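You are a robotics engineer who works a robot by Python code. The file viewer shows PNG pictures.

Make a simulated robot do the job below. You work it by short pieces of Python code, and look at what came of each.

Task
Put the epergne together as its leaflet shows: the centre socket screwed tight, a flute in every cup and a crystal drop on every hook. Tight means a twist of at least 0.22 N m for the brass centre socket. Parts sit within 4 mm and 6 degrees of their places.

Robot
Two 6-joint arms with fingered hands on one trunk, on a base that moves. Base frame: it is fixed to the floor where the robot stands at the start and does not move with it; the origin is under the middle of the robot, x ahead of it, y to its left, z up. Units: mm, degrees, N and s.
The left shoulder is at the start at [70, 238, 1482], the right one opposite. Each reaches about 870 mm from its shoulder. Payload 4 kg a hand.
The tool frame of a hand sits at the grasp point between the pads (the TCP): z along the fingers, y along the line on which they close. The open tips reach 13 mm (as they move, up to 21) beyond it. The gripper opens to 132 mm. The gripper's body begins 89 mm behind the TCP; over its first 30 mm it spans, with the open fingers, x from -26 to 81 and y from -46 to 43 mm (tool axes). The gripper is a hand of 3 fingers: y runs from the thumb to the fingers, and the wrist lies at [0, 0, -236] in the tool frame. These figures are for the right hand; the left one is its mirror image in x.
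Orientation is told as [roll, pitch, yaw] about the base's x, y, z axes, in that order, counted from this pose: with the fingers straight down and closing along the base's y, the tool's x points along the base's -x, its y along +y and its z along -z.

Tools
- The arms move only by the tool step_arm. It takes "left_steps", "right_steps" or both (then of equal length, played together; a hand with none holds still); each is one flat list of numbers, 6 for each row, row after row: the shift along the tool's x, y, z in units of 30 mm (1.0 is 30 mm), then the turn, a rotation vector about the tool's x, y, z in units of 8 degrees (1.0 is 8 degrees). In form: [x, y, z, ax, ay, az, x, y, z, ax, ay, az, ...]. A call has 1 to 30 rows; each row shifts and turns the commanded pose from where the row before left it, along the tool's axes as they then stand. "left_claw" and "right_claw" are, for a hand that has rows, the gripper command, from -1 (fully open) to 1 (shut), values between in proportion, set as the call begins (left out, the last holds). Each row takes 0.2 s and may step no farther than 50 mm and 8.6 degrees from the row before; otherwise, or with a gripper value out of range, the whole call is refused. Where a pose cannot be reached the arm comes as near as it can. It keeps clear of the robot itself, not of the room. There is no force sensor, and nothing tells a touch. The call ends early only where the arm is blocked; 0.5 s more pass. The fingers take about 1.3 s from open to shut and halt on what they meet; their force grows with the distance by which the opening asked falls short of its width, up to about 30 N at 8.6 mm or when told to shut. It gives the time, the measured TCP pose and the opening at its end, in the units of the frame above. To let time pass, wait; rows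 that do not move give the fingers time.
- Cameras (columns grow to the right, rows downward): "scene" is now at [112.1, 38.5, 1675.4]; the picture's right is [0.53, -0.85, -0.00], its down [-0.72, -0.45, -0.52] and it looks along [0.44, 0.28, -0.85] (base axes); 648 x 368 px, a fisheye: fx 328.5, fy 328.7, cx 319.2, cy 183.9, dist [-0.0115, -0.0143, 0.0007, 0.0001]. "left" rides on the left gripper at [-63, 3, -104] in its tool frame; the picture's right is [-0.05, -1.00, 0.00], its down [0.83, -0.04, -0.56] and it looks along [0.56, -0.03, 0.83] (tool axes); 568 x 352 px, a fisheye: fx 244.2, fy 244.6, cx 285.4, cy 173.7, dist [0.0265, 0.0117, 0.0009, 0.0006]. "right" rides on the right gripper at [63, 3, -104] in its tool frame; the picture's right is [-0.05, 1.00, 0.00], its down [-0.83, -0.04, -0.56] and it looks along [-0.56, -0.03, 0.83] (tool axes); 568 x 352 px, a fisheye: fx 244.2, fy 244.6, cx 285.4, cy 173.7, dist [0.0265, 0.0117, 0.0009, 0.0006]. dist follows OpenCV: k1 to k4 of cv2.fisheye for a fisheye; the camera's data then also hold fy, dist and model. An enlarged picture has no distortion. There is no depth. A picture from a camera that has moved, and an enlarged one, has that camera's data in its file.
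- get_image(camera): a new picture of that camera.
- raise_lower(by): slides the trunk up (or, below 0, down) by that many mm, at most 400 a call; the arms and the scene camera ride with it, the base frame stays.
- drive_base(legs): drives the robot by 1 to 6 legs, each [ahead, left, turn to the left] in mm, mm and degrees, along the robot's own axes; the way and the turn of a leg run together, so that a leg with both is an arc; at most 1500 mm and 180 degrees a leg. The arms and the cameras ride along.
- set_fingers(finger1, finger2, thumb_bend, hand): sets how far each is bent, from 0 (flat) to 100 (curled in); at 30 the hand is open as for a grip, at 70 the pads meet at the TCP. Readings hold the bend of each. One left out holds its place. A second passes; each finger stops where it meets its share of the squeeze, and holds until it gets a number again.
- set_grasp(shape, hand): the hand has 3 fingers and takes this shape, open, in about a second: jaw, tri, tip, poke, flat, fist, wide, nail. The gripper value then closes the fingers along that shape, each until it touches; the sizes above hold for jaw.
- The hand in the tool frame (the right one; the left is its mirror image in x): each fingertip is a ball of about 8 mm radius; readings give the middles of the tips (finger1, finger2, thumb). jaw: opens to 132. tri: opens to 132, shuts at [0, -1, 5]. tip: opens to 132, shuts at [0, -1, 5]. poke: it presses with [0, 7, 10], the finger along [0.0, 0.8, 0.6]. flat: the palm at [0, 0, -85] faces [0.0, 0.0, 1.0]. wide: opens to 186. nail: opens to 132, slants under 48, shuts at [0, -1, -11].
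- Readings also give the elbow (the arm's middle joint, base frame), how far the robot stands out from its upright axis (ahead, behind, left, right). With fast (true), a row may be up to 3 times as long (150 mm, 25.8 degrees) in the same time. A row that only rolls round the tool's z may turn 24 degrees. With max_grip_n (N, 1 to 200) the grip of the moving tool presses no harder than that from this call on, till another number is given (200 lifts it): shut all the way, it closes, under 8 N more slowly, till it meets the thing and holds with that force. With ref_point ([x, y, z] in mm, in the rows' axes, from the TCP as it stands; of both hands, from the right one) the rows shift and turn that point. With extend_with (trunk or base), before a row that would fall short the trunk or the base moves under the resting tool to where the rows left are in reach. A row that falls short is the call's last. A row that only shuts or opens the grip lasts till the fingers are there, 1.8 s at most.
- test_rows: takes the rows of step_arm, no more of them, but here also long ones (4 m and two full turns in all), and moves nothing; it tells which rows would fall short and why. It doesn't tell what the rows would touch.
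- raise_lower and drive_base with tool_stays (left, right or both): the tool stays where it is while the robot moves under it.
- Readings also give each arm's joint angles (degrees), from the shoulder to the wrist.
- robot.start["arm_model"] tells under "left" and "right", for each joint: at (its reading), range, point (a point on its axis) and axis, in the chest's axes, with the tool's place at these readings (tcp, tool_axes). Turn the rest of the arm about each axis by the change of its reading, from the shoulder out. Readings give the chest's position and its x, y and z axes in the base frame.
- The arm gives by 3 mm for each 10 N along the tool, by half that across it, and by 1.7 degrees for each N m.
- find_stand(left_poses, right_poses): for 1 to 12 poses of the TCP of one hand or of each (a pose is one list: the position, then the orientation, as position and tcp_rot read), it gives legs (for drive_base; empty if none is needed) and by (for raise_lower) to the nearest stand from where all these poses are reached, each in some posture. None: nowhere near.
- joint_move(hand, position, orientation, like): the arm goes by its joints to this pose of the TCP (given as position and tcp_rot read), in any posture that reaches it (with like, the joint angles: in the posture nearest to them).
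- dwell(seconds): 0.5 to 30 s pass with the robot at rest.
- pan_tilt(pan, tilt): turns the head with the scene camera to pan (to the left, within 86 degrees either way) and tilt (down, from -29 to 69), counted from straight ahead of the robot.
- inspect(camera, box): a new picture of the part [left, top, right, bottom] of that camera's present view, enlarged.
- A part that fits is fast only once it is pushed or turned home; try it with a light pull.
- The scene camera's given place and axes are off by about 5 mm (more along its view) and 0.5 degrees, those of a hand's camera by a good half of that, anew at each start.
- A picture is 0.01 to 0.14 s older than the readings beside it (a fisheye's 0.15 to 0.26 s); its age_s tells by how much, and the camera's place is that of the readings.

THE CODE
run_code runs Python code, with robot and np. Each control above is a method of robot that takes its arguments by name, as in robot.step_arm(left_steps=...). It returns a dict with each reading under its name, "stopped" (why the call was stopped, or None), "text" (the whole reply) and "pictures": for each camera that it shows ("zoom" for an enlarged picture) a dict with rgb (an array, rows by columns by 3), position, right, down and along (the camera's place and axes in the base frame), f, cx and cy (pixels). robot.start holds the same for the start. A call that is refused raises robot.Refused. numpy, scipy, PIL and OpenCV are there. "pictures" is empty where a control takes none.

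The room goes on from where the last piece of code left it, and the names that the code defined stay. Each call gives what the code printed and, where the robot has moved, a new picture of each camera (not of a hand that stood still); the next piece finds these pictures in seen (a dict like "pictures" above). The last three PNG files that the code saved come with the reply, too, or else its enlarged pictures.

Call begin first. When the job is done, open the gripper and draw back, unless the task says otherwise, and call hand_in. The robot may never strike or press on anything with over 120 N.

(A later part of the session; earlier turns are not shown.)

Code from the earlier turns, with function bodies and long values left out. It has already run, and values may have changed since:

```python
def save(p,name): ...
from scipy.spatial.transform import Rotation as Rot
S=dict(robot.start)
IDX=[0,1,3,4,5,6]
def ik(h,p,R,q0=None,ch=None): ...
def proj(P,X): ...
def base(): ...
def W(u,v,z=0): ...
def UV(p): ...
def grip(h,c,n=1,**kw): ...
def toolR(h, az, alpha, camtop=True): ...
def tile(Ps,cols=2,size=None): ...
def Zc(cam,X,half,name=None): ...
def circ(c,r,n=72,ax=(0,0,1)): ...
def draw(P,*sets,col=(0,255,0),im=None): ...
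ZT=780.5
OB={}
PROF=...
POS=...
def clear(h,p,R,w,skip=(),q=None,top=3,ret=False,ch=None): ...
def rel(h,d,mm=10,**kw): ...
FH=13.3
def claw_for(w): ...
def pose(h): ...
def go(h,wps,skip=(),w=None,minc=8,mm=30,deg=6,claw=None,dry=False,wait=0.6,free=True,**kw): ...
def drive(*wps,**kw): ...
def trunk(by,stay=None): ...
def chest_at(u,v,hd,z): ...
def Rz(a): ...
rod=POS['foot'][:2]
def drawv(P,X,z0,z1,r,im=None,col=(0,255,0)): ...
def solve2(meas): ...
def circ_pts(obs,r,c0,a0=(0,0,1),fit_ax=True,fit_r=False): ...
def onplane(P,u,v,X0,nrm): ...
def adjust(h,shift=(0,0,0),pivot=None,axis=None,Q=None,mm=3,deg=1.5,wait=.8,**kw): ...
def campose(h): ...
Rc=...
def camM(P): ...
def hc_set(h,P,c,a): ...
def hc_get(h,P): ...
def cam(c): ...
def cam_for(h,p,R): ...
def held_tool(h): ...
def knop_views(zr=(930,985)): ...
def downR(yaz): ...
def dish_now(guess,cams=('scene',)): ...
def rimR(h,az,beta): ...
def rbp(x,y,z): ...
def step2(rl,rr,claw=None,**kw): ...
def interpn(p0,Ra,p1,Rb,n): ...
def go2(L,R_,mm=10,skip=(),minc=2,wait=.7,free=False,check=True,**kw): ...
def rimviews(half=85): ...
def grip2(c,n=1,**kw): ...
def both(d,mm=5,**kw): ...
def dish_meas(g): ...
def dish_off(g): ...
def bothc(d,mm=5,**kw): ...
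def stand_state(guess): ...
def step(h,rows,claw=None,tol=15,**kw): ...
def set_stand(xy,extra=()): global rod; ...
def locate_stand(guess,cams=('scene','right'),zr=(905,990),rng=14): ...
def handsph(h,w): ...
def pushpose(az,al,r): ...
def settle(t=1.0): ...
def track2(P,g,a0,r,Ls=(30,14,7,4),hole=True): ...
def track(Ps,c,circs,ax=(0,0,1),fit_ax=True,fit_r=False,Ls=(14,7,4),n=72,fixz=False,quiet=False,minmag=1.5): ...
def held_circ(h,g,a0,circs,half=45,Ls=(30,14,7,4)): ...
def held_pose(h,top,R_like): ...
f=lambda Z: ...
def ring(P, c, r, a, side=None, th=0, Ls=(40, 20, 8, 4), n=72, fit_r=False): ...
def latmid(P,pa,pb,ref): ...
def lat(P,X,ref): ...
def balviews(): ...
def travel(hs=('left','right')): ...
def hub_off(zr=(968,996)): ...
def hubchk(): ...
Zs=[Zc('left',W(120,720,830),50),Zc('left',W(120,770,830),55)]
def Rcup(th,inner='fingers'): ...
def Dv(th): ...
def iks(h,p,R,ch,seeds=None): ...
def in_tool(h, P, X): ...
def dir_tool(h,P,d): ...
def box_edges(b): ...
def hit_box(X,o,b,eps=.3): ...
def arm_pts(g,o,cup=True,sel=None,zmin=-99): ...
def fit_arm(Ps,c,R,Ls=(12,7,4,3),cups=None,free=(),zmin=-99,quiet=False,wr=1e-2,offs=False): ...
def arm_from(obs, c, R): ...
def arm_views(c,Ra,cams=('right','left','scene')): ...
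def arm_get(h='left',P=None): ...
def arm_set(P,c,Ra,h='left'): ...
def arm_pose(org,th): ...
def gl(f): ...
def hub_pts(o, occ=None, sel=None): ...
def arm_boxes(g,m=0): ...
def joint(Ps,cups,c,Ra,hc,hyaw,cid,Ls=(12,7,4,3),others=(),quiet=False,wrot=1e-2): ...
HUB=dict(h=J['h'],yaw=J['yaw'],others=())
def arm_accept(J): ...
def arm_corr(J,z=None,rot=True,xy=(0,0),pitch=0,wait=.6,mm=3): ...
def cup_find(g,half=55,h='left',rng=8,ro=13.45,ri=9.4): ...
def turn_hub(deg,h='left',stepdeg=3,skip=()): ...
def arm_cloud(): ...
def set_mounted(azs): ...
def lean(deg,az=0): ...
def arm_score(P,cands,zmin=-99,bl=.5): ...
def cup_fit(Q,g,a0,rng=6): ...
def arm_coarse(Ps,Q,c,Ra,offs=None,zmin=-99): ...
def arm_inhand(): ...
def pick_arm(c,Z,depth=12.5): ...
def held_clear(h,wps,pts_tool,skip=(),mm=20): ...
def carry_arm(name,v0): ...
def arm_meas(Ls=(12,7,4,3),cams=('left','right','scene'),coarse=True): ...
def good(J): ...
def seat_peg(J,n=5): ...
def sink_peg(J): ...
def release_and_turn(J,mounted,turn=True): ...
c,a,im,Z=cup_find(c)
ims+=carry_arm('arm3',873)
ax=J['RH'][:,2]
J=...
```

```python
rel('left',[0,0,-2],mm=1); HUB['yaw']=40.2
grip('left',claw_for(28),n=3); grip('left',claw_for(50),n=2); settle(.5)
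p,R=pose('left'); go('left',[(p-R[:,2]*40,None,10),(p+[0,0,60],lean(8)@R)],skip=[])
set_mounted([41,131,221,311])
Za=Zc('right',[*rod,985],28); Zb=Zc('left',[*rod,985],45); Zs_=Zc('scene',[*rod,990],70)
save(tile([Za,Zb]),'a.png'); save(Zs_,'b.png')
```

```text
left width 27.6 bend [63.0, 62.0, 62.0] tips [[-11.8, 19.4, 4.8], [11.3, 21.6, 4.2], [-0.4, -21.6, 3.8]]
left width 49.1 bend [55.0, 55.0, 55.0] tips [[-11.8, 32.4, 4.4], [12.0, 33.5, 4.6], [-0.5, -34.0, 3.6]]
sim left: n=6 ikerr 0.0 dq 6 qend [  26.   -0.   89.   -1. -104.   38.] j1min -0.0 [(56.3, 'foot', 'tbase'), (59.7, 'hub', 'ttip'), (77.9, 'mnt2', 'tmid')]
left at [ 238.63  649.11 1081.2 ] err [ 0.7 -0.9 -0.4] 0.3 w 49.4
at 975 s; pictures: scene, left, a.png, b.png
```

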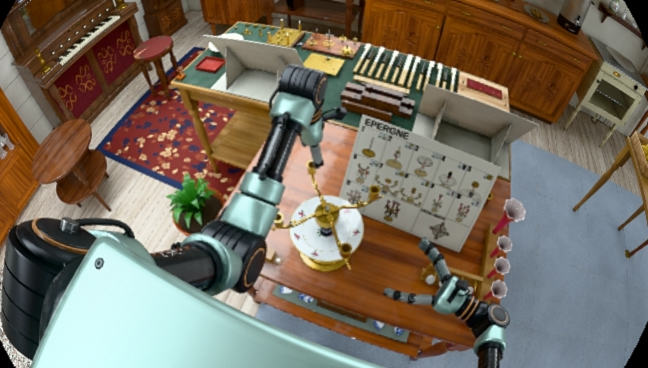

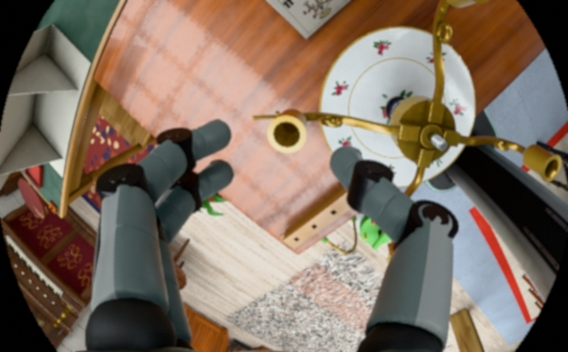

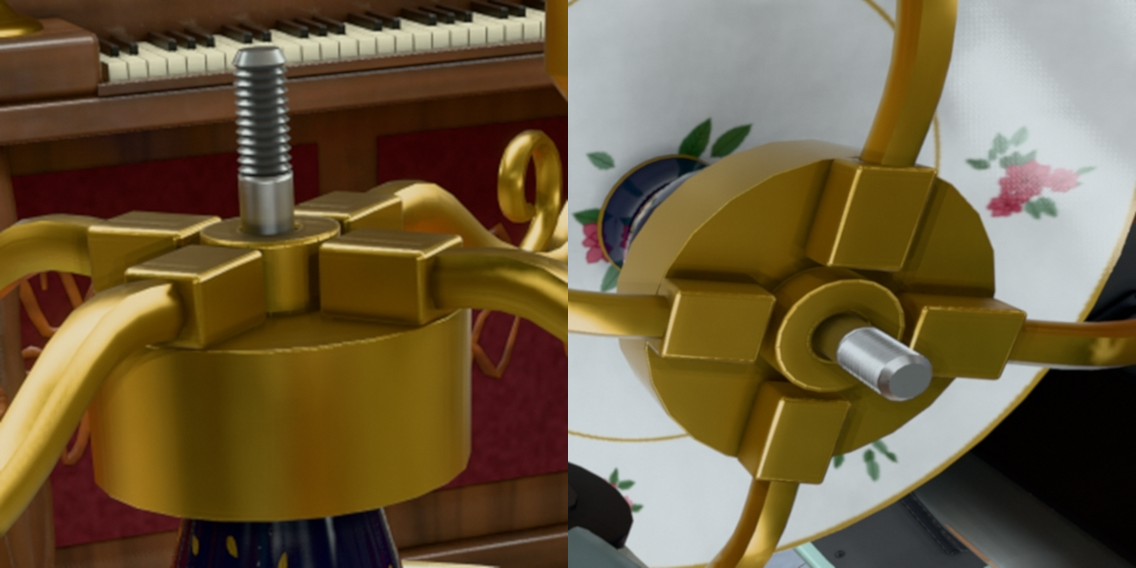

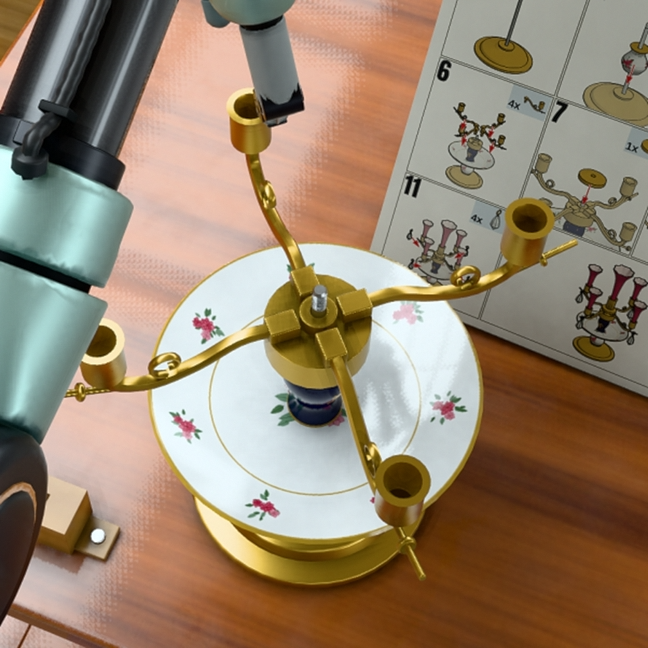

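```python
p,R=pose('right'); go('right',[(W(170,330,1020),toolR('right',FH+10,85))],deg=6)
def LF(s,t): # s along from left(0) to right(1), t from top(0) to bottom(1)
    tl,tr,bl,br=W(447,586,1046),W(423,164,1046),W(297,595,781),W(273,178,781)
    return (tl*(1-s)+tr*s)*(1-t)+(bl*(1-s)+br*s)*t
Zs=[Zc('right',LF(.33,.55),42),Zc('right',LF(.55,.55),45),Zc('right',LF(.85,.55),55),Zc('right',LF(.82,.84),50),Zc('right',LF(.12,.84),35),Zc('right',LF(.45,.84),45)]
save(tile(Zs,3,520),'a.png')
```

```text
sim right: n=11 ikerr 0.0 dq 13 qend [-19. -18.  87. 131. -19. -62.] j1min -18.0 [(65.7, 'flute0', 'wrist'), (69.4, 'mnt2', 'ttip'), (84.4, 'mnt3', 'ttip')]
Traceback (most recent call last):
  File "code187", line 2, in <module>
    p,R=pose('right'); go('right',[(W(170,330,1020),toolR('right',FH+10,85))],deg=6)
                       ~~^^^^^^^^^^^^^^^^^^^^^^^^^^^^^^^^^^^^^^^^^^^^^^^^^^^^^^^^^^^
  File "code57", line 27, in go
    rows=rows_from(ps,*pose(h)); tested(h,rows); r=step(h,rows,claw,**kw)
                                 ~~~~~~^^^^^^^^
  File "code21", line 11, in tested
    if 'fall short' in t: raise RuntimeError('NOT MOVED: '+t[:500])
                          ^^^^^^^^^^^^^^^^^^^^^^^^^^^^^^^^^^^^^^^^^
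RuntimeError: NOT MOVED: right hand would fall short: row 9, 10, 11 (row 9: the arm would meet the robot's body; short by 5.0 mm and 3.0 degrees; no clear posture reaches the last pose from here; it does with the base 71.0 mm ahead and 71.0 to the left; it does with the tool turned by [1.0, 0.0, 15.0] degrees about the base axes; with extend_with the robot looks for a place from which the rows are in reach)
right fingertips at the last pose, as now bent (base frame): [[544.0, 180.0, 1031.0], [542.0, 179.0, 1007.0], [484
at 975 s; pictures: scene
```

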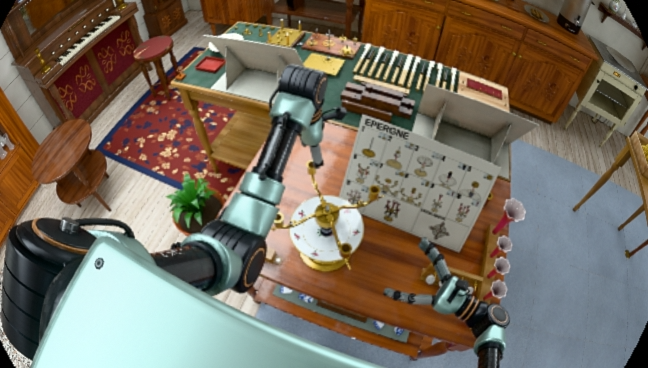

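```python
go('right',[(W(170,290,1020),toolR('right',FH+30,85))],deg=6)
def LF(s,t): # s along from left(0) to right(1), t from top(0) to bottom(1)
    tl,tr,bl,br=W(447,586,1046),W(423,164,1046),W(297,595,781),W(273,178,781)
    return (tl*(1-s)+tr*s)*(1-t)+(bl*(1-s)+br*s)*t
Zs=[Zc('right',LF(.28,.55),32),Zc('right',LF(.52,.55),36),Zc('right',LF(.83,.55),55),Zc('right',LF(.82,.84),45),Zc('right',LF(.14,.84),27),Zc('right',LF(.48,.84),35)]
save(tile(Zs,3,520),'a.png')
```

```text
sim right: n=7 ikerr 0.0 dq 6 qend [-14.   0.  87. 109. -32. -25.] j1min 0.0 [(63.9, 'flute0', 'wrist'), (83.1, 'mnt2', 'ttip'), (89.4, 'droprack', 'fbase')]
right at [ 168.61  289.89 1019.7 ] err [-1.3 -0.4 -0.3] 0.4 w 132.0
at 977 s; pictures: scene, right, a.png
```

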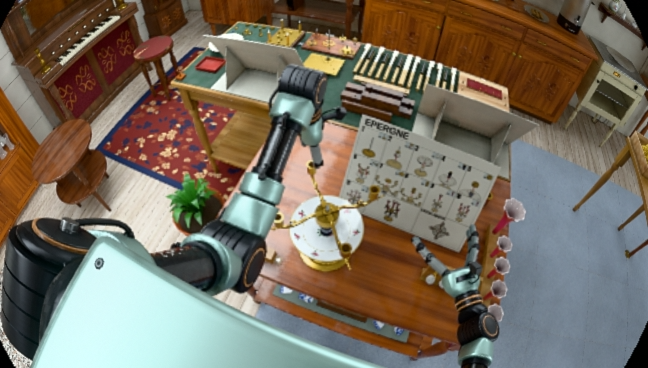

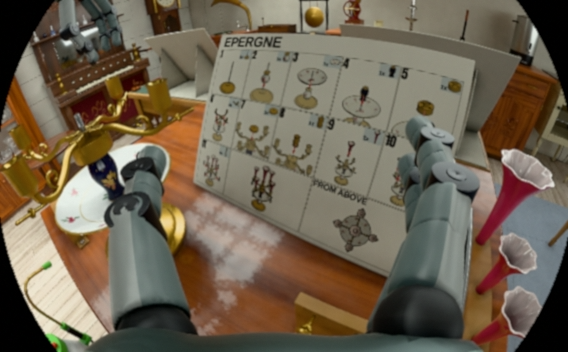

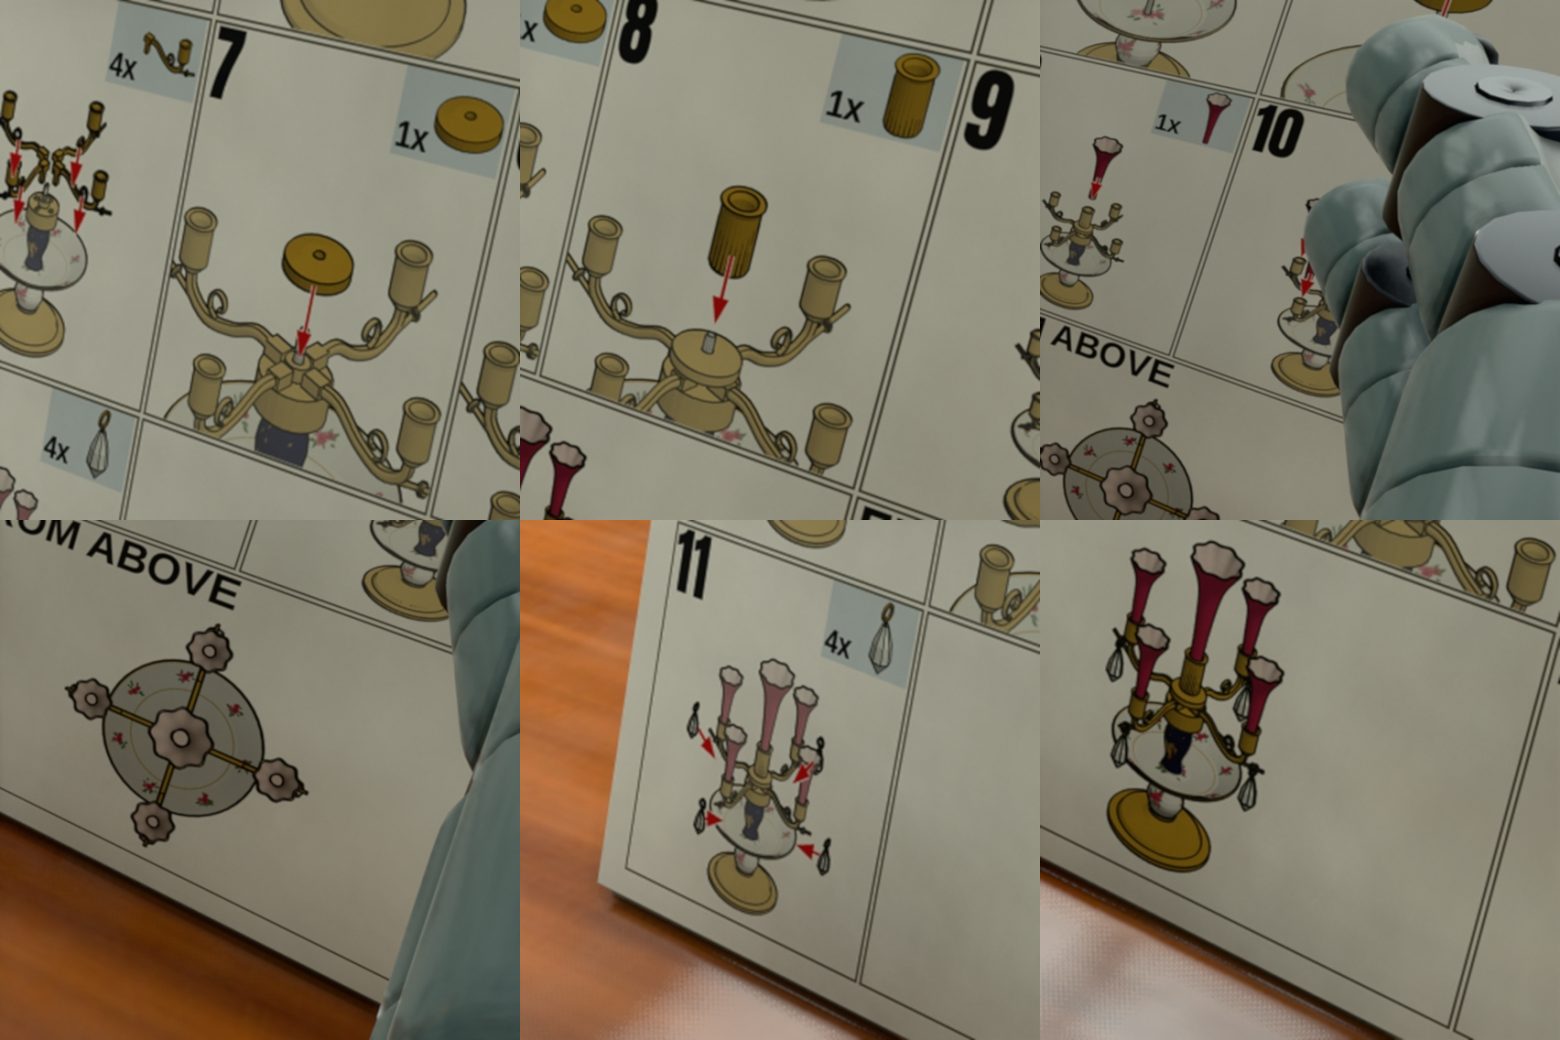

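```python
go('right',[(W(150,260,1130),toolR('right',FH+20,65))],claw=claw_for(70))
p,R=pose('left'); go('left',[(p+[0,0,50],lean(15)@R)],claw=claw_for(64))
travel()
print(POS.get('cap'),POS.get('socket'),PROF.get('cap'),PROF.get('socket'),list(OB))
for bu,bv,hd,z in [(340,-240,90,1230),(350,-240,90,1180),(400,-250,80,1200)]:
    ch=chest_at(bu,bv,hd,z); print(bu,bv,hd,z)
    for az in (90,0,180):
        p=W(565.4,418,ZT+13); R=toolR('right',FH+az,0); q,e=iks('right',p,R,ch); print('  cap',az,round(e,1),q[IDX].round(0),end=' '); clear('right',p,R,70,skip=['cap','table'],q=q,ch=ch)
```

```text
sim right: n=4 ikerr 0.0 dq 27 qend [-21.  -4. 127.  25. -47.  59.] j1min -4.0 [(142.7, 'droprack', 'ftip'), (144.0, 'mnt2', 'tmid'), (144.8, 'mnt3', 'ttip')]
right at [ 148.65  259.36 1129.8 ] err [-1.2 -0.9 -0.2] 0.3 w 69.6
sim left: n=3 ikerr 0.0 dq 6 qend [  19.   -0.  106.   -1. -100.   38.] j1min -0.0 [(55.1, 'mnt0', 'ttip'), (95.1, 'foot', 'tmid'), (109.4, 'hub', 'ttip')]
left at [ 237.24  649.75 1132.7 ] err [-0.9 -0.4  1.2] 0.2 w 62.8
sim left: n=11 ikerr 0.0 dq 5 qend [-15.   6. 133.  11. -63.  84.] j1min -1.0 [(86.8, 'mnt0', 'ttip'), (108.5, 'foot', 'ttip'), (122.7, 'mnt1', 'fmid')]
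left at [ 155.78  629.86 1148.  ] err [ 0.9  0.9 -1.2] 0.3 w 62.8
sim right: n=3 ikerr 0.0 dq 9 qend [-15.   4. 133.  11. -63.  83.] j1min -4.0 [(221.8, 'mnt2', 'tbase'), (225.6, 'mnt3', 'ttip'), (231.5, 'droprack', 'ftip')]
right at [ 153.73  198.66 1150.4 ] err [-0.1 -0.6 -1. ] 0.3 w 69.9
[874.07 422.86 780.5 ] [874.68 113.4  780.5 ] [(0, 0), (27, 0), (27, 8), (0, 10)] [(0, 0), (17, 0), (17, 45), (11, 45)] ['table', 'green', 'leaflet', 'leaflet2', 'greenstuff', 'fluterack', 'droprack', 'armrack', 'dish', 'cap', 'socket', 'foot', 'flute0', 'flute1', 'flute2', 'flute3', 'tall', 'knop', 'bal', 'hub', 'mnt0', 'mnt1', 'mnt2', 'mnt3']
340 -240 90 1230
  cap 90 0.0 [ 53.  -1.  36.  -1. -89.  91.] [(18.3, 'green', 'ftip'), (45.3, 'leaflet2', 'elbow'), (48.8, 'greenstuff', 'fbase')]
  cap 0 24.9 [  57.   -3.   29.   -4.  -87. -172.] [(49.2, 'green', 'ftip'), (56.9, 'leaflet2', 'elbow'), (60.4, 'leaflet', 'forearm')]
  cap 180 0.0 [ 53.  -1.  36.  -1. -89.   1.] [(45.3, 'leaflet2', 'elbow'), (49.2, 'green', 'ftip'), (66.8, 'leaflet', 'wrist')]
350 -240 90 1180
  cap 90 0.0 [ 53.  -2.  46.  -2. -99.  92.] [(18.3, 'green', 'ftip'), (45.2, 'leaflet2', 'elbow'), (48.8, 'greenstuff', 'fbase')]
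  cap 0 23.9 [  54.   -3.   43.   -3.  -98. -172.] [(49.1, 'leaflet2', 'elbow'), (49.2, 'green', 'ftip'), (65.9, 'leaflet', 'forearm')]
  cap 180 0.0 [ 53.  -2.  46.  -1. -99.   2.] [(45.3, 'leaflet2', 'elbow'), (49.2, 'green', 'ftip'), (66.8, 'leaflet', 'wrist')]
400 -250 80 1200
  cap 90 22.2 [ 69. -17.  11.  -6. -76.  97.] [(18.3, 'green', 'ftip'), (34.6, 'leaflet2', 'elbow'), (48.8, 'greenstuff', 'fbase')]
  cap 0 22.7 [  69.  -17.    9.   -7.  -76. -172.] [(38.0, 'leaflet2', 'elbow'), (49.2, 'green', 'ftip'), (66.8, 'leaflet', 'wrist')]
  cap 180 22.2 [ 69. -17.  11.  -6. -76.   7.] [(34.6, 'leaflet2', 'elbow'), (49.2, 'green', 'ftip'), (66.8, 'leaflet', 'wrist')]
at 986 s; pictures: scene, right, left
```

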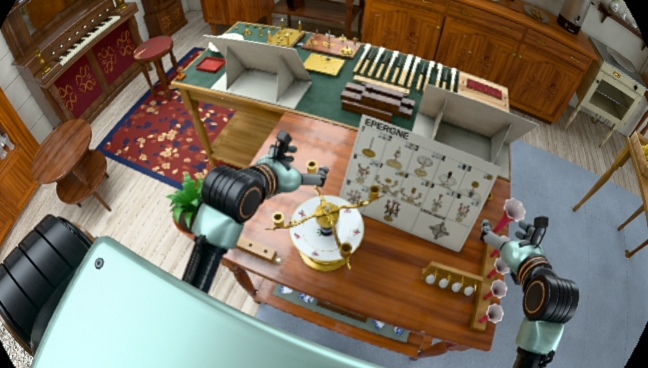

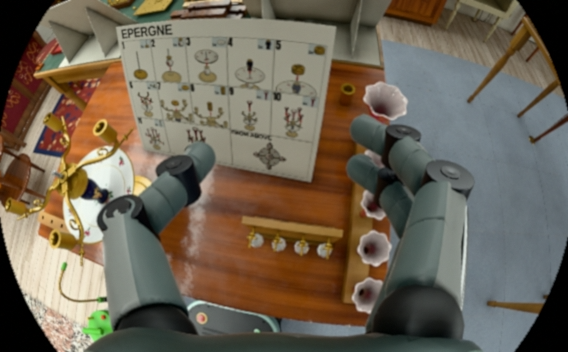

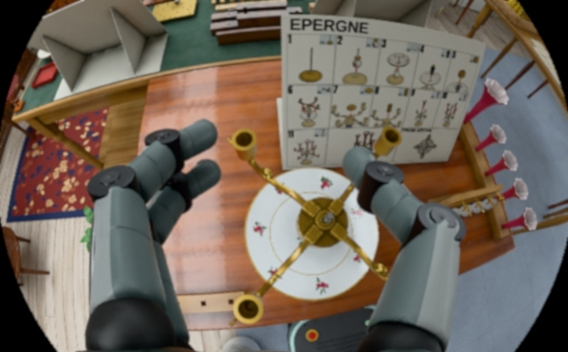

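```python
drive([*W(-410,412)[:2],13.3],[*W(-420,-450)[:2],13.3],[*W(380,-460)[:2],13.3])
drive([*W(380,-460)[:2],103.3],[*W(345,-330)[:2],103.3])
robot.pan_tilt(pan=-12,tilt=50); settle(.6)
save(Zc('scene',W(540,280,790),75),'a.png')
```

```text
base [ 378.5  -469.67] 0.6 t 995.6
base [ 343.93 -333.36] 89.4 t 1002.2
at 1004 s; pictures: scene, right, left, a.png
```

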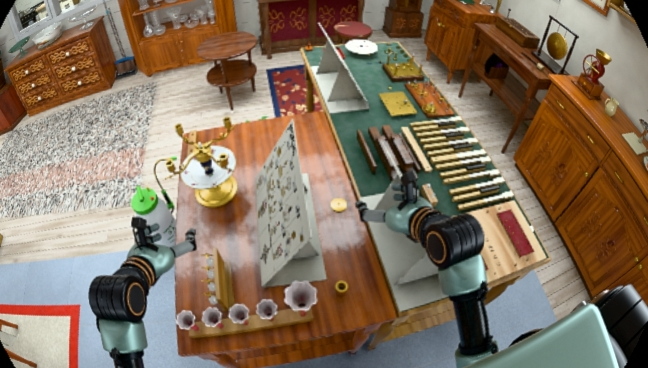

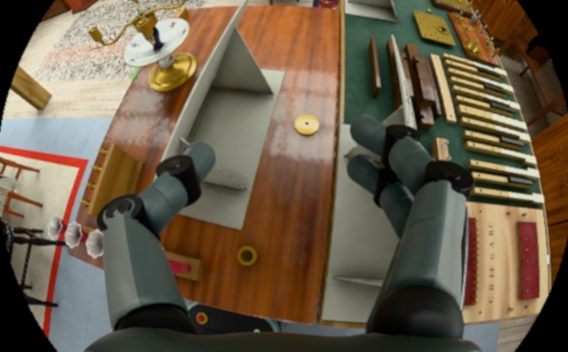

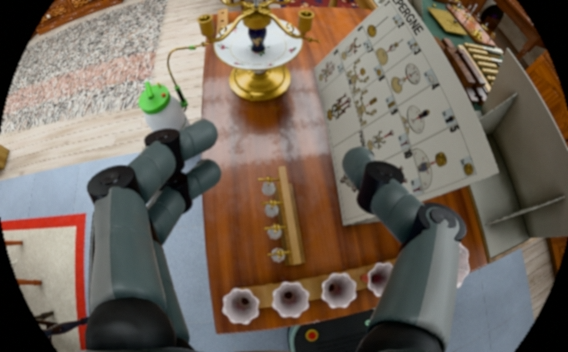

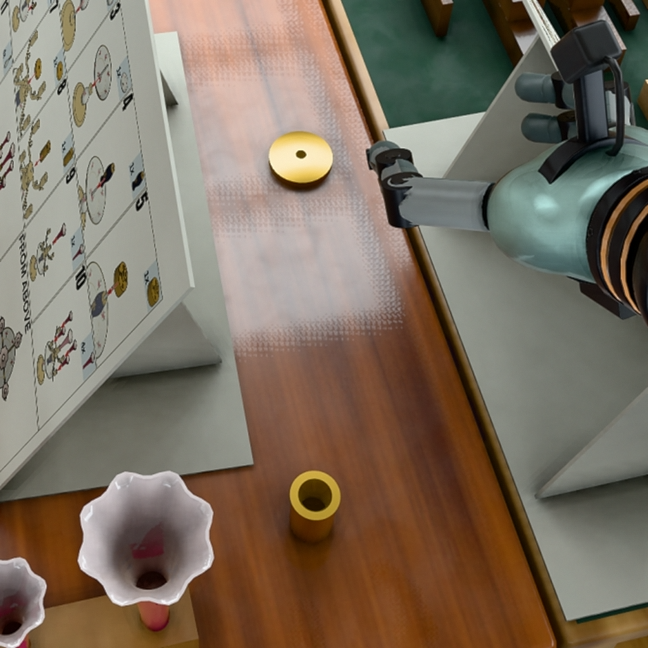

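```python
P=cam('scene'); Pb=dict(P); 
Zs_=Zc('scene',W(560,280,900),130); save(draw(Zs_,*[OB[k].data[::23] for k in('leaflet','leaflet2','tall')]),'b.png')
Cs=[Zc('scene',W(565,418,788),27),Zc('right',W(565,418,788),30)]; Ss=[Zc('scene',W(495,117,810),27),Zc('right',W(495,117,810),30)]
c,a,im=track(Cs,W(565.4,418,788),[(27,0)],fit_ax=False,fit_r=True,Ls=(25,14,7,4))
c2,a,im2=track(Ss,W(494.8,116.7,826),[(15,0),(9.5,0)],fit_ax=False,fit_r=True,Ls=(25,14,7,4))
save(tile(im+im2,2,500),'a.png')
```

```text
c [565.59 417.89 787.47] tilt u,v [-0.  0.] r [26.97] inl 140 / 144
c [494.   115.11 830.17] tilt u,v [0. 0.] r [16.98 11.41] inl 288 / 288
at 1004 s; pictures: b.png, a.png
```

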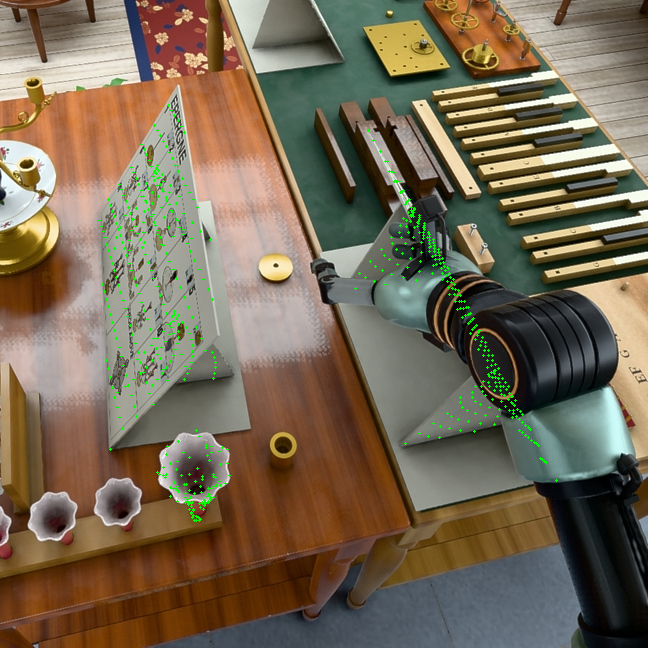

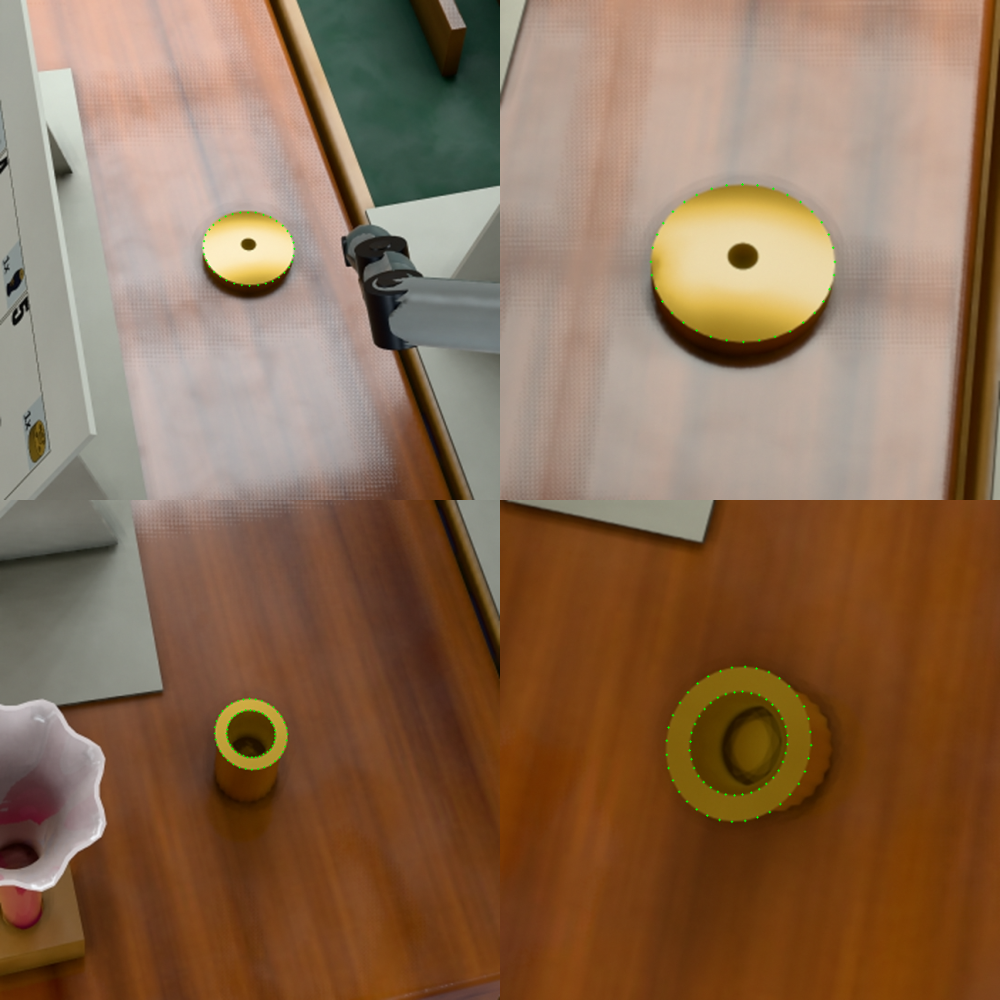

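```python
CAP=c.copy(); SOCK=c2.copy()
drive([*W(335,-250)[:2],103.3])
print(UV(pose('left')[0]),UV(pose('right')[0]))
ch=chest_at(335,-250,90,1230)
for h in('left','right'):
    q,e=ik(h,*pose(h),None,ch); print(h,e,q[IDX].round(0),end=' '); clear(h,*pose(h),70,q=q,ch=ch)
ch=chest_at(335,-250,90,1330)
for h in('left','right'):
    q,e=ik(h,*pose(h),None,ch); print(h,e,q[IDX].round(0),end=' '); clear(h,*pose(h),70,q=q,ch=ch)
for z in (1330,1230,1200):
  ch=chest_at(335,-250,90,z)
  for p,R in [(W(565,380,1000),toolR('right',FH+90,40)),(W(565,400,900),toolR('right',FH+90,20)),(W(565,418,830),toolR('right',FH+135,0)),(W(565,418,792),toolR('right',FH+135,0))]:
    q,e=ik('right',p,R,[40,0,0,60,0,-80,60],ch); print(z,UV(p),round(e,1),q[IDX].round(0),end=' '); clear('right',p,R,70,q=q,ch=ch,skip=['cap','table'])
```

```text
base [ 334.14 -252.23] 89.9 t 1006.9
[ 118.49  245.63 1148.6 ] [ 551.51  246.54 1152.2 ]
left 11.742821511186316 [  30.   17.  144.   28. -115.  104.] [(34.2, 'flute0', 'elbow'), (76.9, 'flute1', 'elbow'), (115.6, 'fluterack', 'elbow')]
right 10.9880087295372 [  31.   17.  144.   29. -115.  105.] [(-24.3, 'leaflet2', 'elbow'), (123.3, 'leaflet', 'ttip'), (128.3, 'green', 'elbow')]
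left 10.833287020199801 [  8.  11. 144.  16. -97.  94.] [(123.3, 'flute0', 'elbow'), (142.3, 'flute1', 'elbow'), (180.1, 'flute2', 'elbow')]
right 9.837490280004298 [  9.  10. 144.  17. -98.  94.] [(53.5, 'leaflet2', 'forearm'), (123.3, 'leaflet', 'ttip'), (193.2, 'green', 'elbow')]
1330 [ 565.  380. 1000.] 0.0 [ 18.  -2. 104.  -2. -83.  90.] [(51.9, 'leaflet2', 'fbase'), (54.6, 'leaflet', 'tbase'), (132.6, 'tall', 'elbow')]
1330 [565. 400. 900.] 0.0 [ 31.  -1.  74.  -1. -85.  90.] [(50.3, 'leaflet2', 'elbow'), (90.9, 'leaflet', 'palm'), (100.6, 'green', 'ftip')]
1330 [565. 418. 830.] 12.4 [ 61.  -1.  11.  -0. -69.  46.] [(41.8, 'green', 'ftip'), (61.5, 'leaflet2', 'wrist'), (66.3, 'greenstuff', 'fmid')]
1330 [565. 418. 792.] 24.7 [ 57.  -1.  11.  -0. -64.  46.] [(22.6, 'green', 'ftip'), (53.8, 'greenstuff', 'fbase'), (61.2, 'leaflet2', 'wrist')]
1230 [ 565.  380. 1000.] 0.0 [ 29.  -2. 110.  -2. -99.  89.] [(51.9, 'leaflet2', 'fbase'), (54.6, 'leaflet', 'tbase'), (90.1, 'tall', 'elbow')]
1230 [565. 400. 900.] 0.0 [  36.   -1.   84.   -1. -100.   90.] [(60.1, 'leaflet2', 'upper'), (89.6, 'tall', 'elbow'), (89.8, 'leaflet', 'forearm')]
1230 [565. 418. 830.] 0.0 [ 56.  -1.  37.  -1. -93.  46.] [(41.8, 'green', 'ftip'), (50.8, 'leaflet2', 'elbow'), (66.3, 'greenstuff', 'fmid')]
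1230 [565. 418. 792.] 0.0 [ 59.  -1.  26.  -0. -84.  46.] [(22.6, 'green', 'ftip'), (53.8, 'greenstuff', 'fbase'), (54.0, 'leaflet2', 'elbow')]
1200 [ 565.  380. 1000.] 0.0 [  32.   -2.  111.   -2. -103.   89.] [(51.9, 'leaflet2', 'fbase'), (54.6, 'leaflet', 'tbase'), (83.9, 'tall', 'elbow')]
1200 [565. 400. 900.] 0.0 [  39.   -1.   86.   -1. -104.   90.] [(61.6, 'leaflet2', 'upper'), (84.0, 'tall', 'elbow'), (88.5, 'leaflet', 'forearm')]
1200 [565. 418. 830.] 0.0 [ 56.  -1.  42.  -1. -99.  46.] [(41.8, 'green', 'ftip'), (46.7, 'leaflet2', 'elbow'), (66.3, 'greenstuff', 'fmid')]
1200 [565. 418. 792.] 0.0 [ 57.  -1.  35.  -1. -92.  46.] [(22.6, 'green', 'ftip'), (46.5, 'leaflet2', 'elbow'), (53.8, 'greenstuff', 'fbase')]
at 1007 s; pictures: scene, right, left
```

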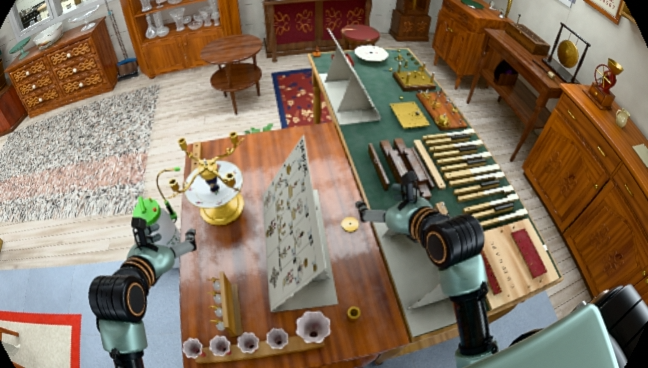

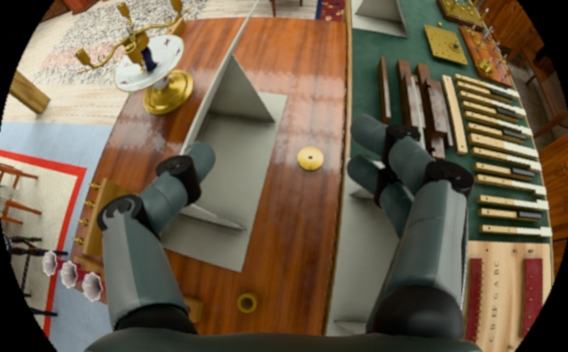

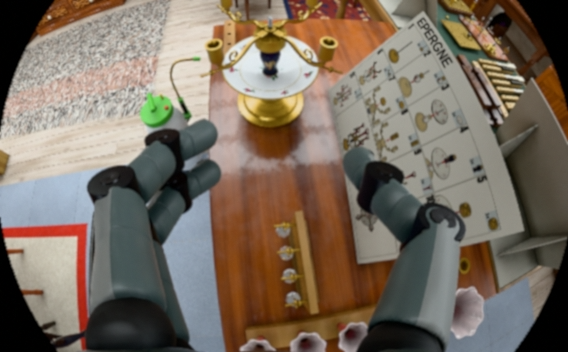

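```python
go('right',[(W(562,400,1090),toolR('right',FH+90,45))],claw=claw_for(72))
go('left',[(W(70,380,1170),toolR('left',FH+90,70))])
def trunk_check(z1,hs=('left','right')):
    b=base(); bu,bv=UV([*b[:2],0])[:2]; ok=True
    for h in hs:
        q=np.array(S[h+'_joint angles'],float); worst=(1e9,); em=0
        for z in np.linspace(S['chest position'][2],z1,8):
            ch=chest_at(bu,bv,b[2]-13.3,z); q,e=ik(h,*pose(h),q,ch); em=max(em,e); worst=min(worst,clear(h,*pose(h),S[h+'_width'],q=q,ch=ch,ret=True)[0])
        print(h,'ik',round(em,1),q[IDX].round(0),worst); ok&=em<2 and worst[0]>15
    return ok
assert trunk_check(1220)
trunk(1220-S['chest position'][2],'both')
Rc=toolR('right',FH+135,0)
go('right',[(W(562,400,1000),toolR('right',FH+90,38)),(W(565,405,900),toolR('right',FH+100,18)),(np.array([*CAP[:2],830]),Rc)],mm=25,minc=15)
Z=Zc('right',CAP,70); c,a,im=track([Z],CAP,[(27,0)],fit_ax=False,Ls=(25,14,7,4)); print(in_tool('right',Z,c)); save(im[0],'a.png')
```

```text
sim right: n=6 ikerr 0.0 dq 8 qend [ 15.  -2.  95.  -2. -65.  90.] j1min -2.0 [(79.4, 'leaflet2', 'ftip'), (80.8, 'leaflet', 'tmid'), (229.0, 'tall', 'elbow')]
right at [ 559.78  399.33 1087.8 ] err [-2.  -1.2 -2.2] 0.2 w 71.3
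sim left: n=5 ikerr 0.0 dq 5 qend [  1.   7. 111.   4. -41.  94.] j1min 5.0 [(159.6, 'mnt2', 'ftip'), (192.5, 'mnt3', 'ttip'), (235.9, 'foot', 'ttip')]
left at [  69.34  381.58 1170.4 ] err [-1.   1.4  0.4] 0.4 w 63.2
left ik 0.0 [ 33.  10. 125.   8. -88.  96.] (10.2, 'flute0', 'elbow')
right ik 0.0 [  41.   -3.  109.   -3. -105.   89.] (59.7, 'leaflet2', 'elbow')
Traceback (most recent call last):
  File "code193", line 12, in <module>
    assert trunk_check(1220)
           ~~~~~~~~~~~^^^^^^
AssertionError
at 1011 s; pictures: scene, right, left
```

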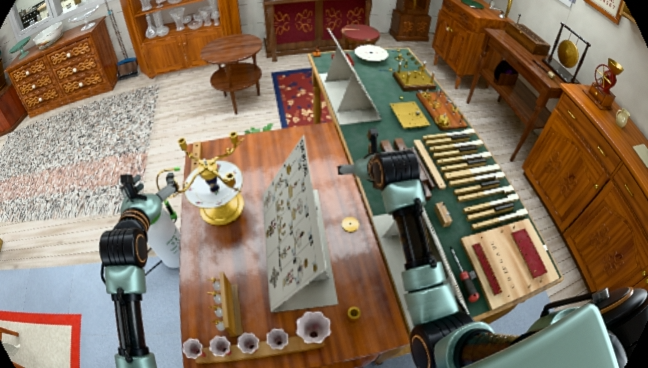

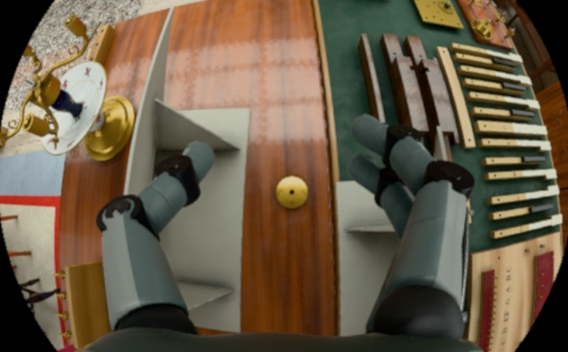

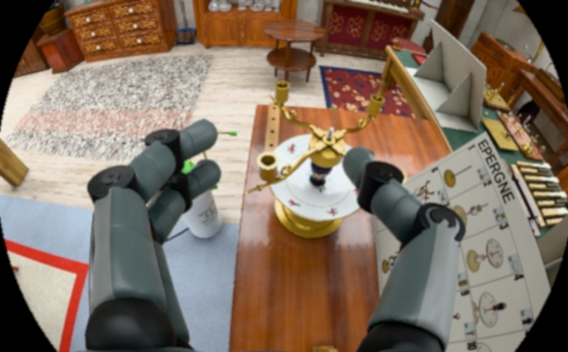

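```python
go('left',[(W(-80,400,1230),toolR('left',FH+100,80))])
assert trunk_check(1220)
trunk(1220-S['chest position'][2],'both')
Rc=toolR('right',FH+135,0)
go('right',[(W(562,400,1000),toolR('right',FH+90,38)),(W(565,405,900),toolR('right',FH+100,18)),(np.array([*CAP[:2],830]),Rc)],mm=25,minc=15)
Z=Zc('right',CAP,70); c,a,im=track([Z],CAP,[(27,0)],fit_ax=False,Ls=(25,14,7,4)); print(in_tool('right',Z,c)); save(im[0],'a.png')
```

```text
sim left: n=6 ikerr 0.0 dq 6 qend [  3.  31. 105.  -4. -31. 125.] j1min 7.0 [(171.0, 'mnt2', 'ftip'), (212.1, 'mnt3', 'ttip'), (243.9, 'foot', 'ttip')]
left at [ -78.95  401.53 1229.6 ] err [ 0.7  1.7 -0.4] 0.1 w 63.2
left ik 0.0 [ 33.  42. 117.  20. -69. 115.] (156.2, 'flute0', 'elbow')
right ik 0.0 [  41.   -3.  109.   -3. -105.   89.] (59.8, 'leaflet2', 'elbow')
chest z 1223.0 L [ -79.24  401.6  1229.8 ] R [ 560.12  399.05 1089.  ]
sim right: n=16 ikerr 0.0 dq 9 qend [ 56.  -1.  39.  -1. -95.  46.] j1min -3.0 [(32.3, 'cap', 'ftip'), (36.0, 'table', 'ftip'), (41.1, 'green', 'ftip')]
right at [567.25 417.91 828.8 ] err [ 1.6  0.4 -1.2] 0.2 w 71.4
c [565.36 417.98 786.45] tilt u,v [ 0. -0.] r [27.] inl 72 / 72
[ 1.06 -1.48 41.11]
at 1024 s; pictures: scene, right, left, a.png
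```

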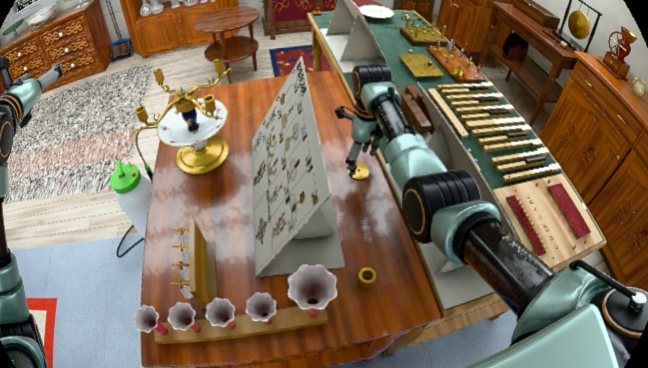

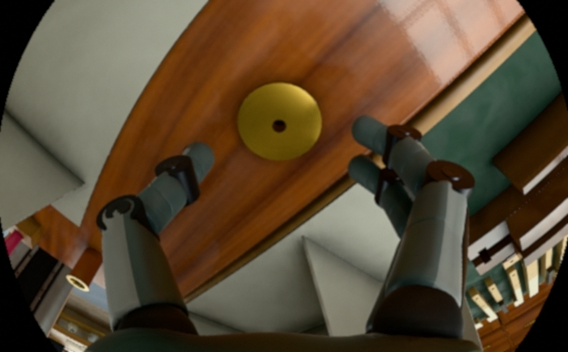

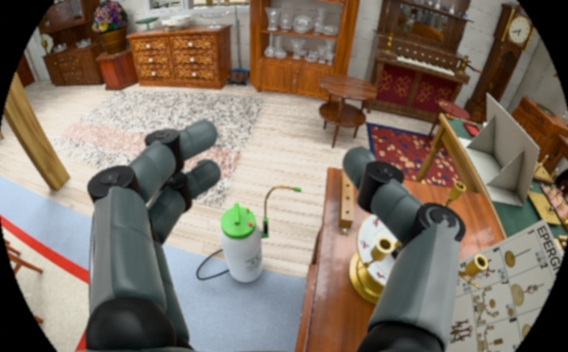

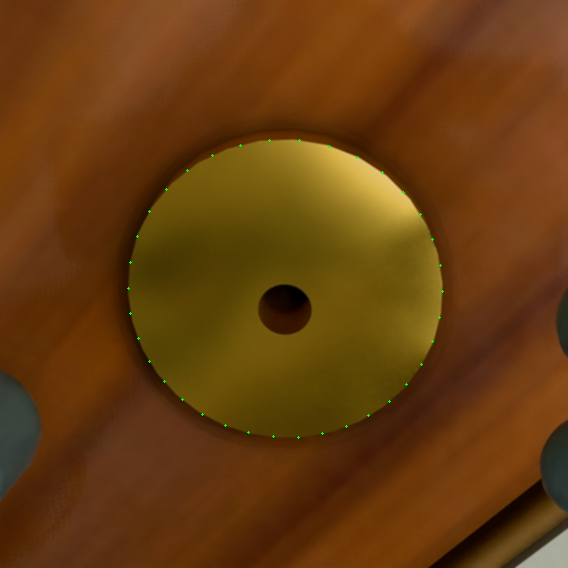

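```python
grip('right',claw_for(60),n=2)
ct=in_tool('right',Z,c); p,R=pose('right'); d=R@(ct-[0,-1,9]); rel('right',[d[0],d[1],0]); rel('right',[0,0,d[2]],mm=6); settle(.7)
def cap_meas(g,ax=(0,0,1),fit_ax=True,Ls=(25,14,7,4)):
    Z=Zc('right',g,80); c,a,im=track([Z],g,[(27,0)],ax,fit_ax=False,Ls=Ls,quiet=True); c,a,im=track([Z],c,[(27,0),(4.5,CAPH)],a,fit_ax=fit_ax,Ls=(10,6,4)); print('  tool',in_tool('right',Z,c),dir_tool('right',Z,a).round(3),'w',S['right_width'],S['right_fingertips'],'t',S['clock']); return c,a,im[0],Z
best=[]
for hh in (2,3,4,5,6):
    X=circ(c+[0,0,hh],4.5,40,np.array([0,0,1.])); uv=proj(Z,X); print(hh,uv.mean(0),np.ptp(uv,axis=0))
CAPH=4
c,a,im,Z=cap_meas(c,fit_ax=False); save(im,'a.png'); save(Zc('scene',c,27),'b.png')
```

```text
right width 60.0 bend [52.0, 52.0, 52.0] tips [[11.8, 38.5, 4.9], [-11.8, 37.8, 5.0], [-0.5, -40.0, 4.0]]
2 [284.55 306.85] [52.67 49.58]
3 [284.4  309.15] [52.96 49.77]
4 [284.25 311.48] [53.25 49.97]
5 [284.09 313.83] [53.54 50.17]
6 [283.93 316.21] [53.84 50.37]
c [566.07 418.35 788.21] tilt u,v [-0.  0.] r [27.   4.5] inl 133 / 144
  tool [-0.96 -0.65  9.66] [ 0. -0. -1.] w 60.1 [[11.8, 38.5, 4.9], [-11.8, 37.8, 5.0], [-0.5, -40.0, 4.0]] t 1027.9
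at 1028 s; pictures: scene, right, a.png, b.png
```

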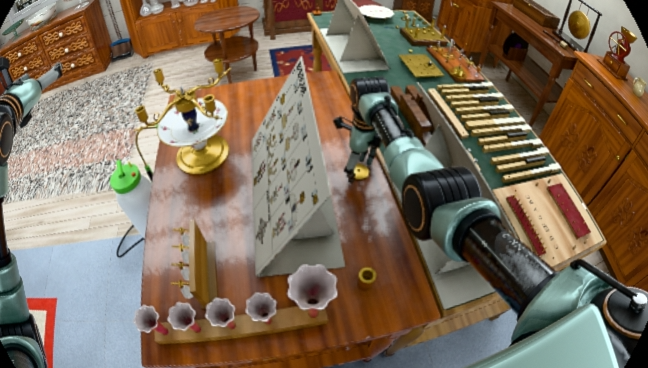

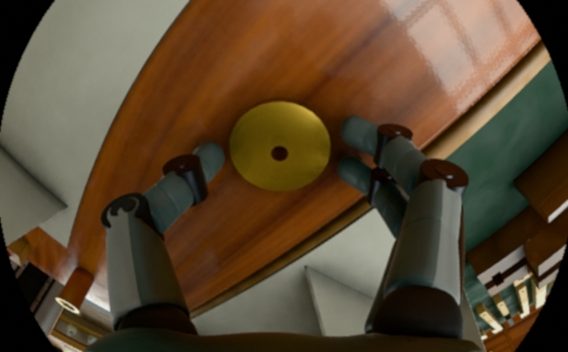

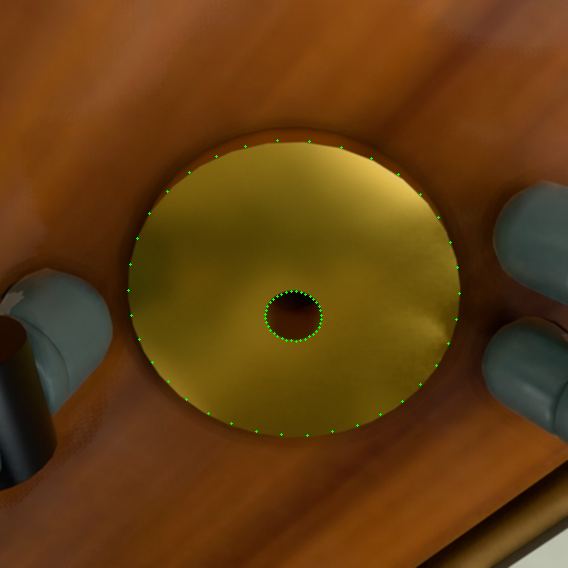

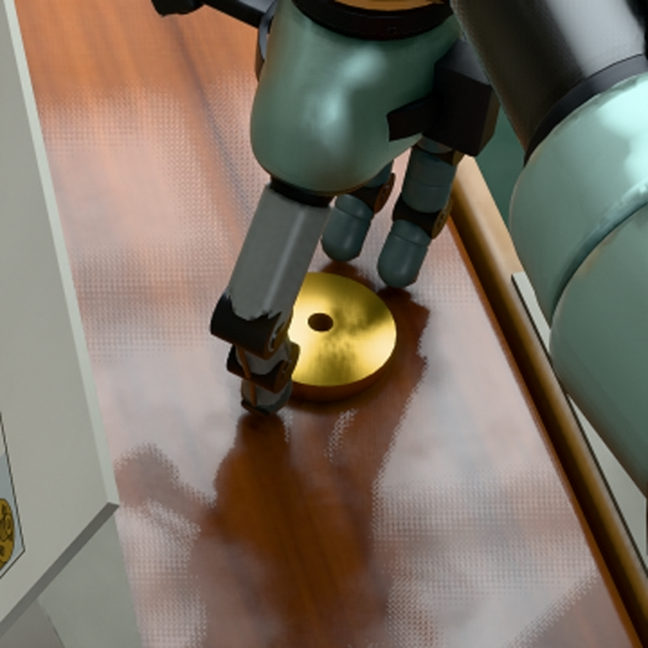

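```python
CAPH=3.2
p,R=pose('right'); Q=Rot.from_rotvec(np.radians(-.9)*R[:,0]).as_matrix(); print((Q@R@[0,-35,0]-R@[0,-35,0]))
adjust('right',shift=R@[-.9,0,0]+[0,0,-2],Q=Q,wait=0); rel('right',[0,0,-2.8],mm=1.4); settle(.6)
c,a,im,Z=cap_meas(c)
grip('right',claw_for(45),n=5); settle(.5)
c,a,im1,Z=cap_meas(c); Zs1=Zc('scene',c,27)
rel('right',[0,0,5],mm=1.3); settle(.6)
c,a,im2,Z=cap_meas(c+[0,0,3]); Zs2=Zc('scene',c,27)
save(tile([im1,im2,Zs1,Zs2],2,500),'a.png')
```

```text
[ 0.    0.   -0.55]
c [565.77 416.94 787.87] tilt u,v [-0.03 -0.03] r [27.   4.5] inl 144 / 144
  tool [-0.19 -0.69  6.38] [ 0.    0.01 -1.  ] w 60.1 [[11.8, 38.5, 4.9], [-11.8, 37.8, 5.0], [-0.5, -40.0, 4.0]] t 1029.7
right width 46.5 bend [57.0, 57.0, 55.0] tips [[11.7, 30.1, 4.5], [-12.8, 29.6, 4.5], [0.2, -32.7, 4.0]]
c [566.14 417.45 788.54] tilt u,v [-0.03  0.2 ] r [27.   4.5] inl 131 / 140
  tool [-0.64 -0.25  6.96] [ 0.01  0.02 -1.  ] w 46.5 [[11.7, 30.1, 4.5], [-12.8, 29.6, 4.5], [0.2, -32.7, 4.0]] t 1032.1
c [566.27 418.38 788.29] tilt u,v [0.03 0.42] r [27.   4.5] inl 130 / 132
  tool [-0.97  0.2  11.43] [ 0.01  0.02 -1.  ] w 42.4 [[12.5, 29.3, 5.7], [-12.8, 30.7, 4.9], [-0.6, -29.9, 3.9]] t 1034.0
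at 1034 s; pictures: scene, right, a.png
```

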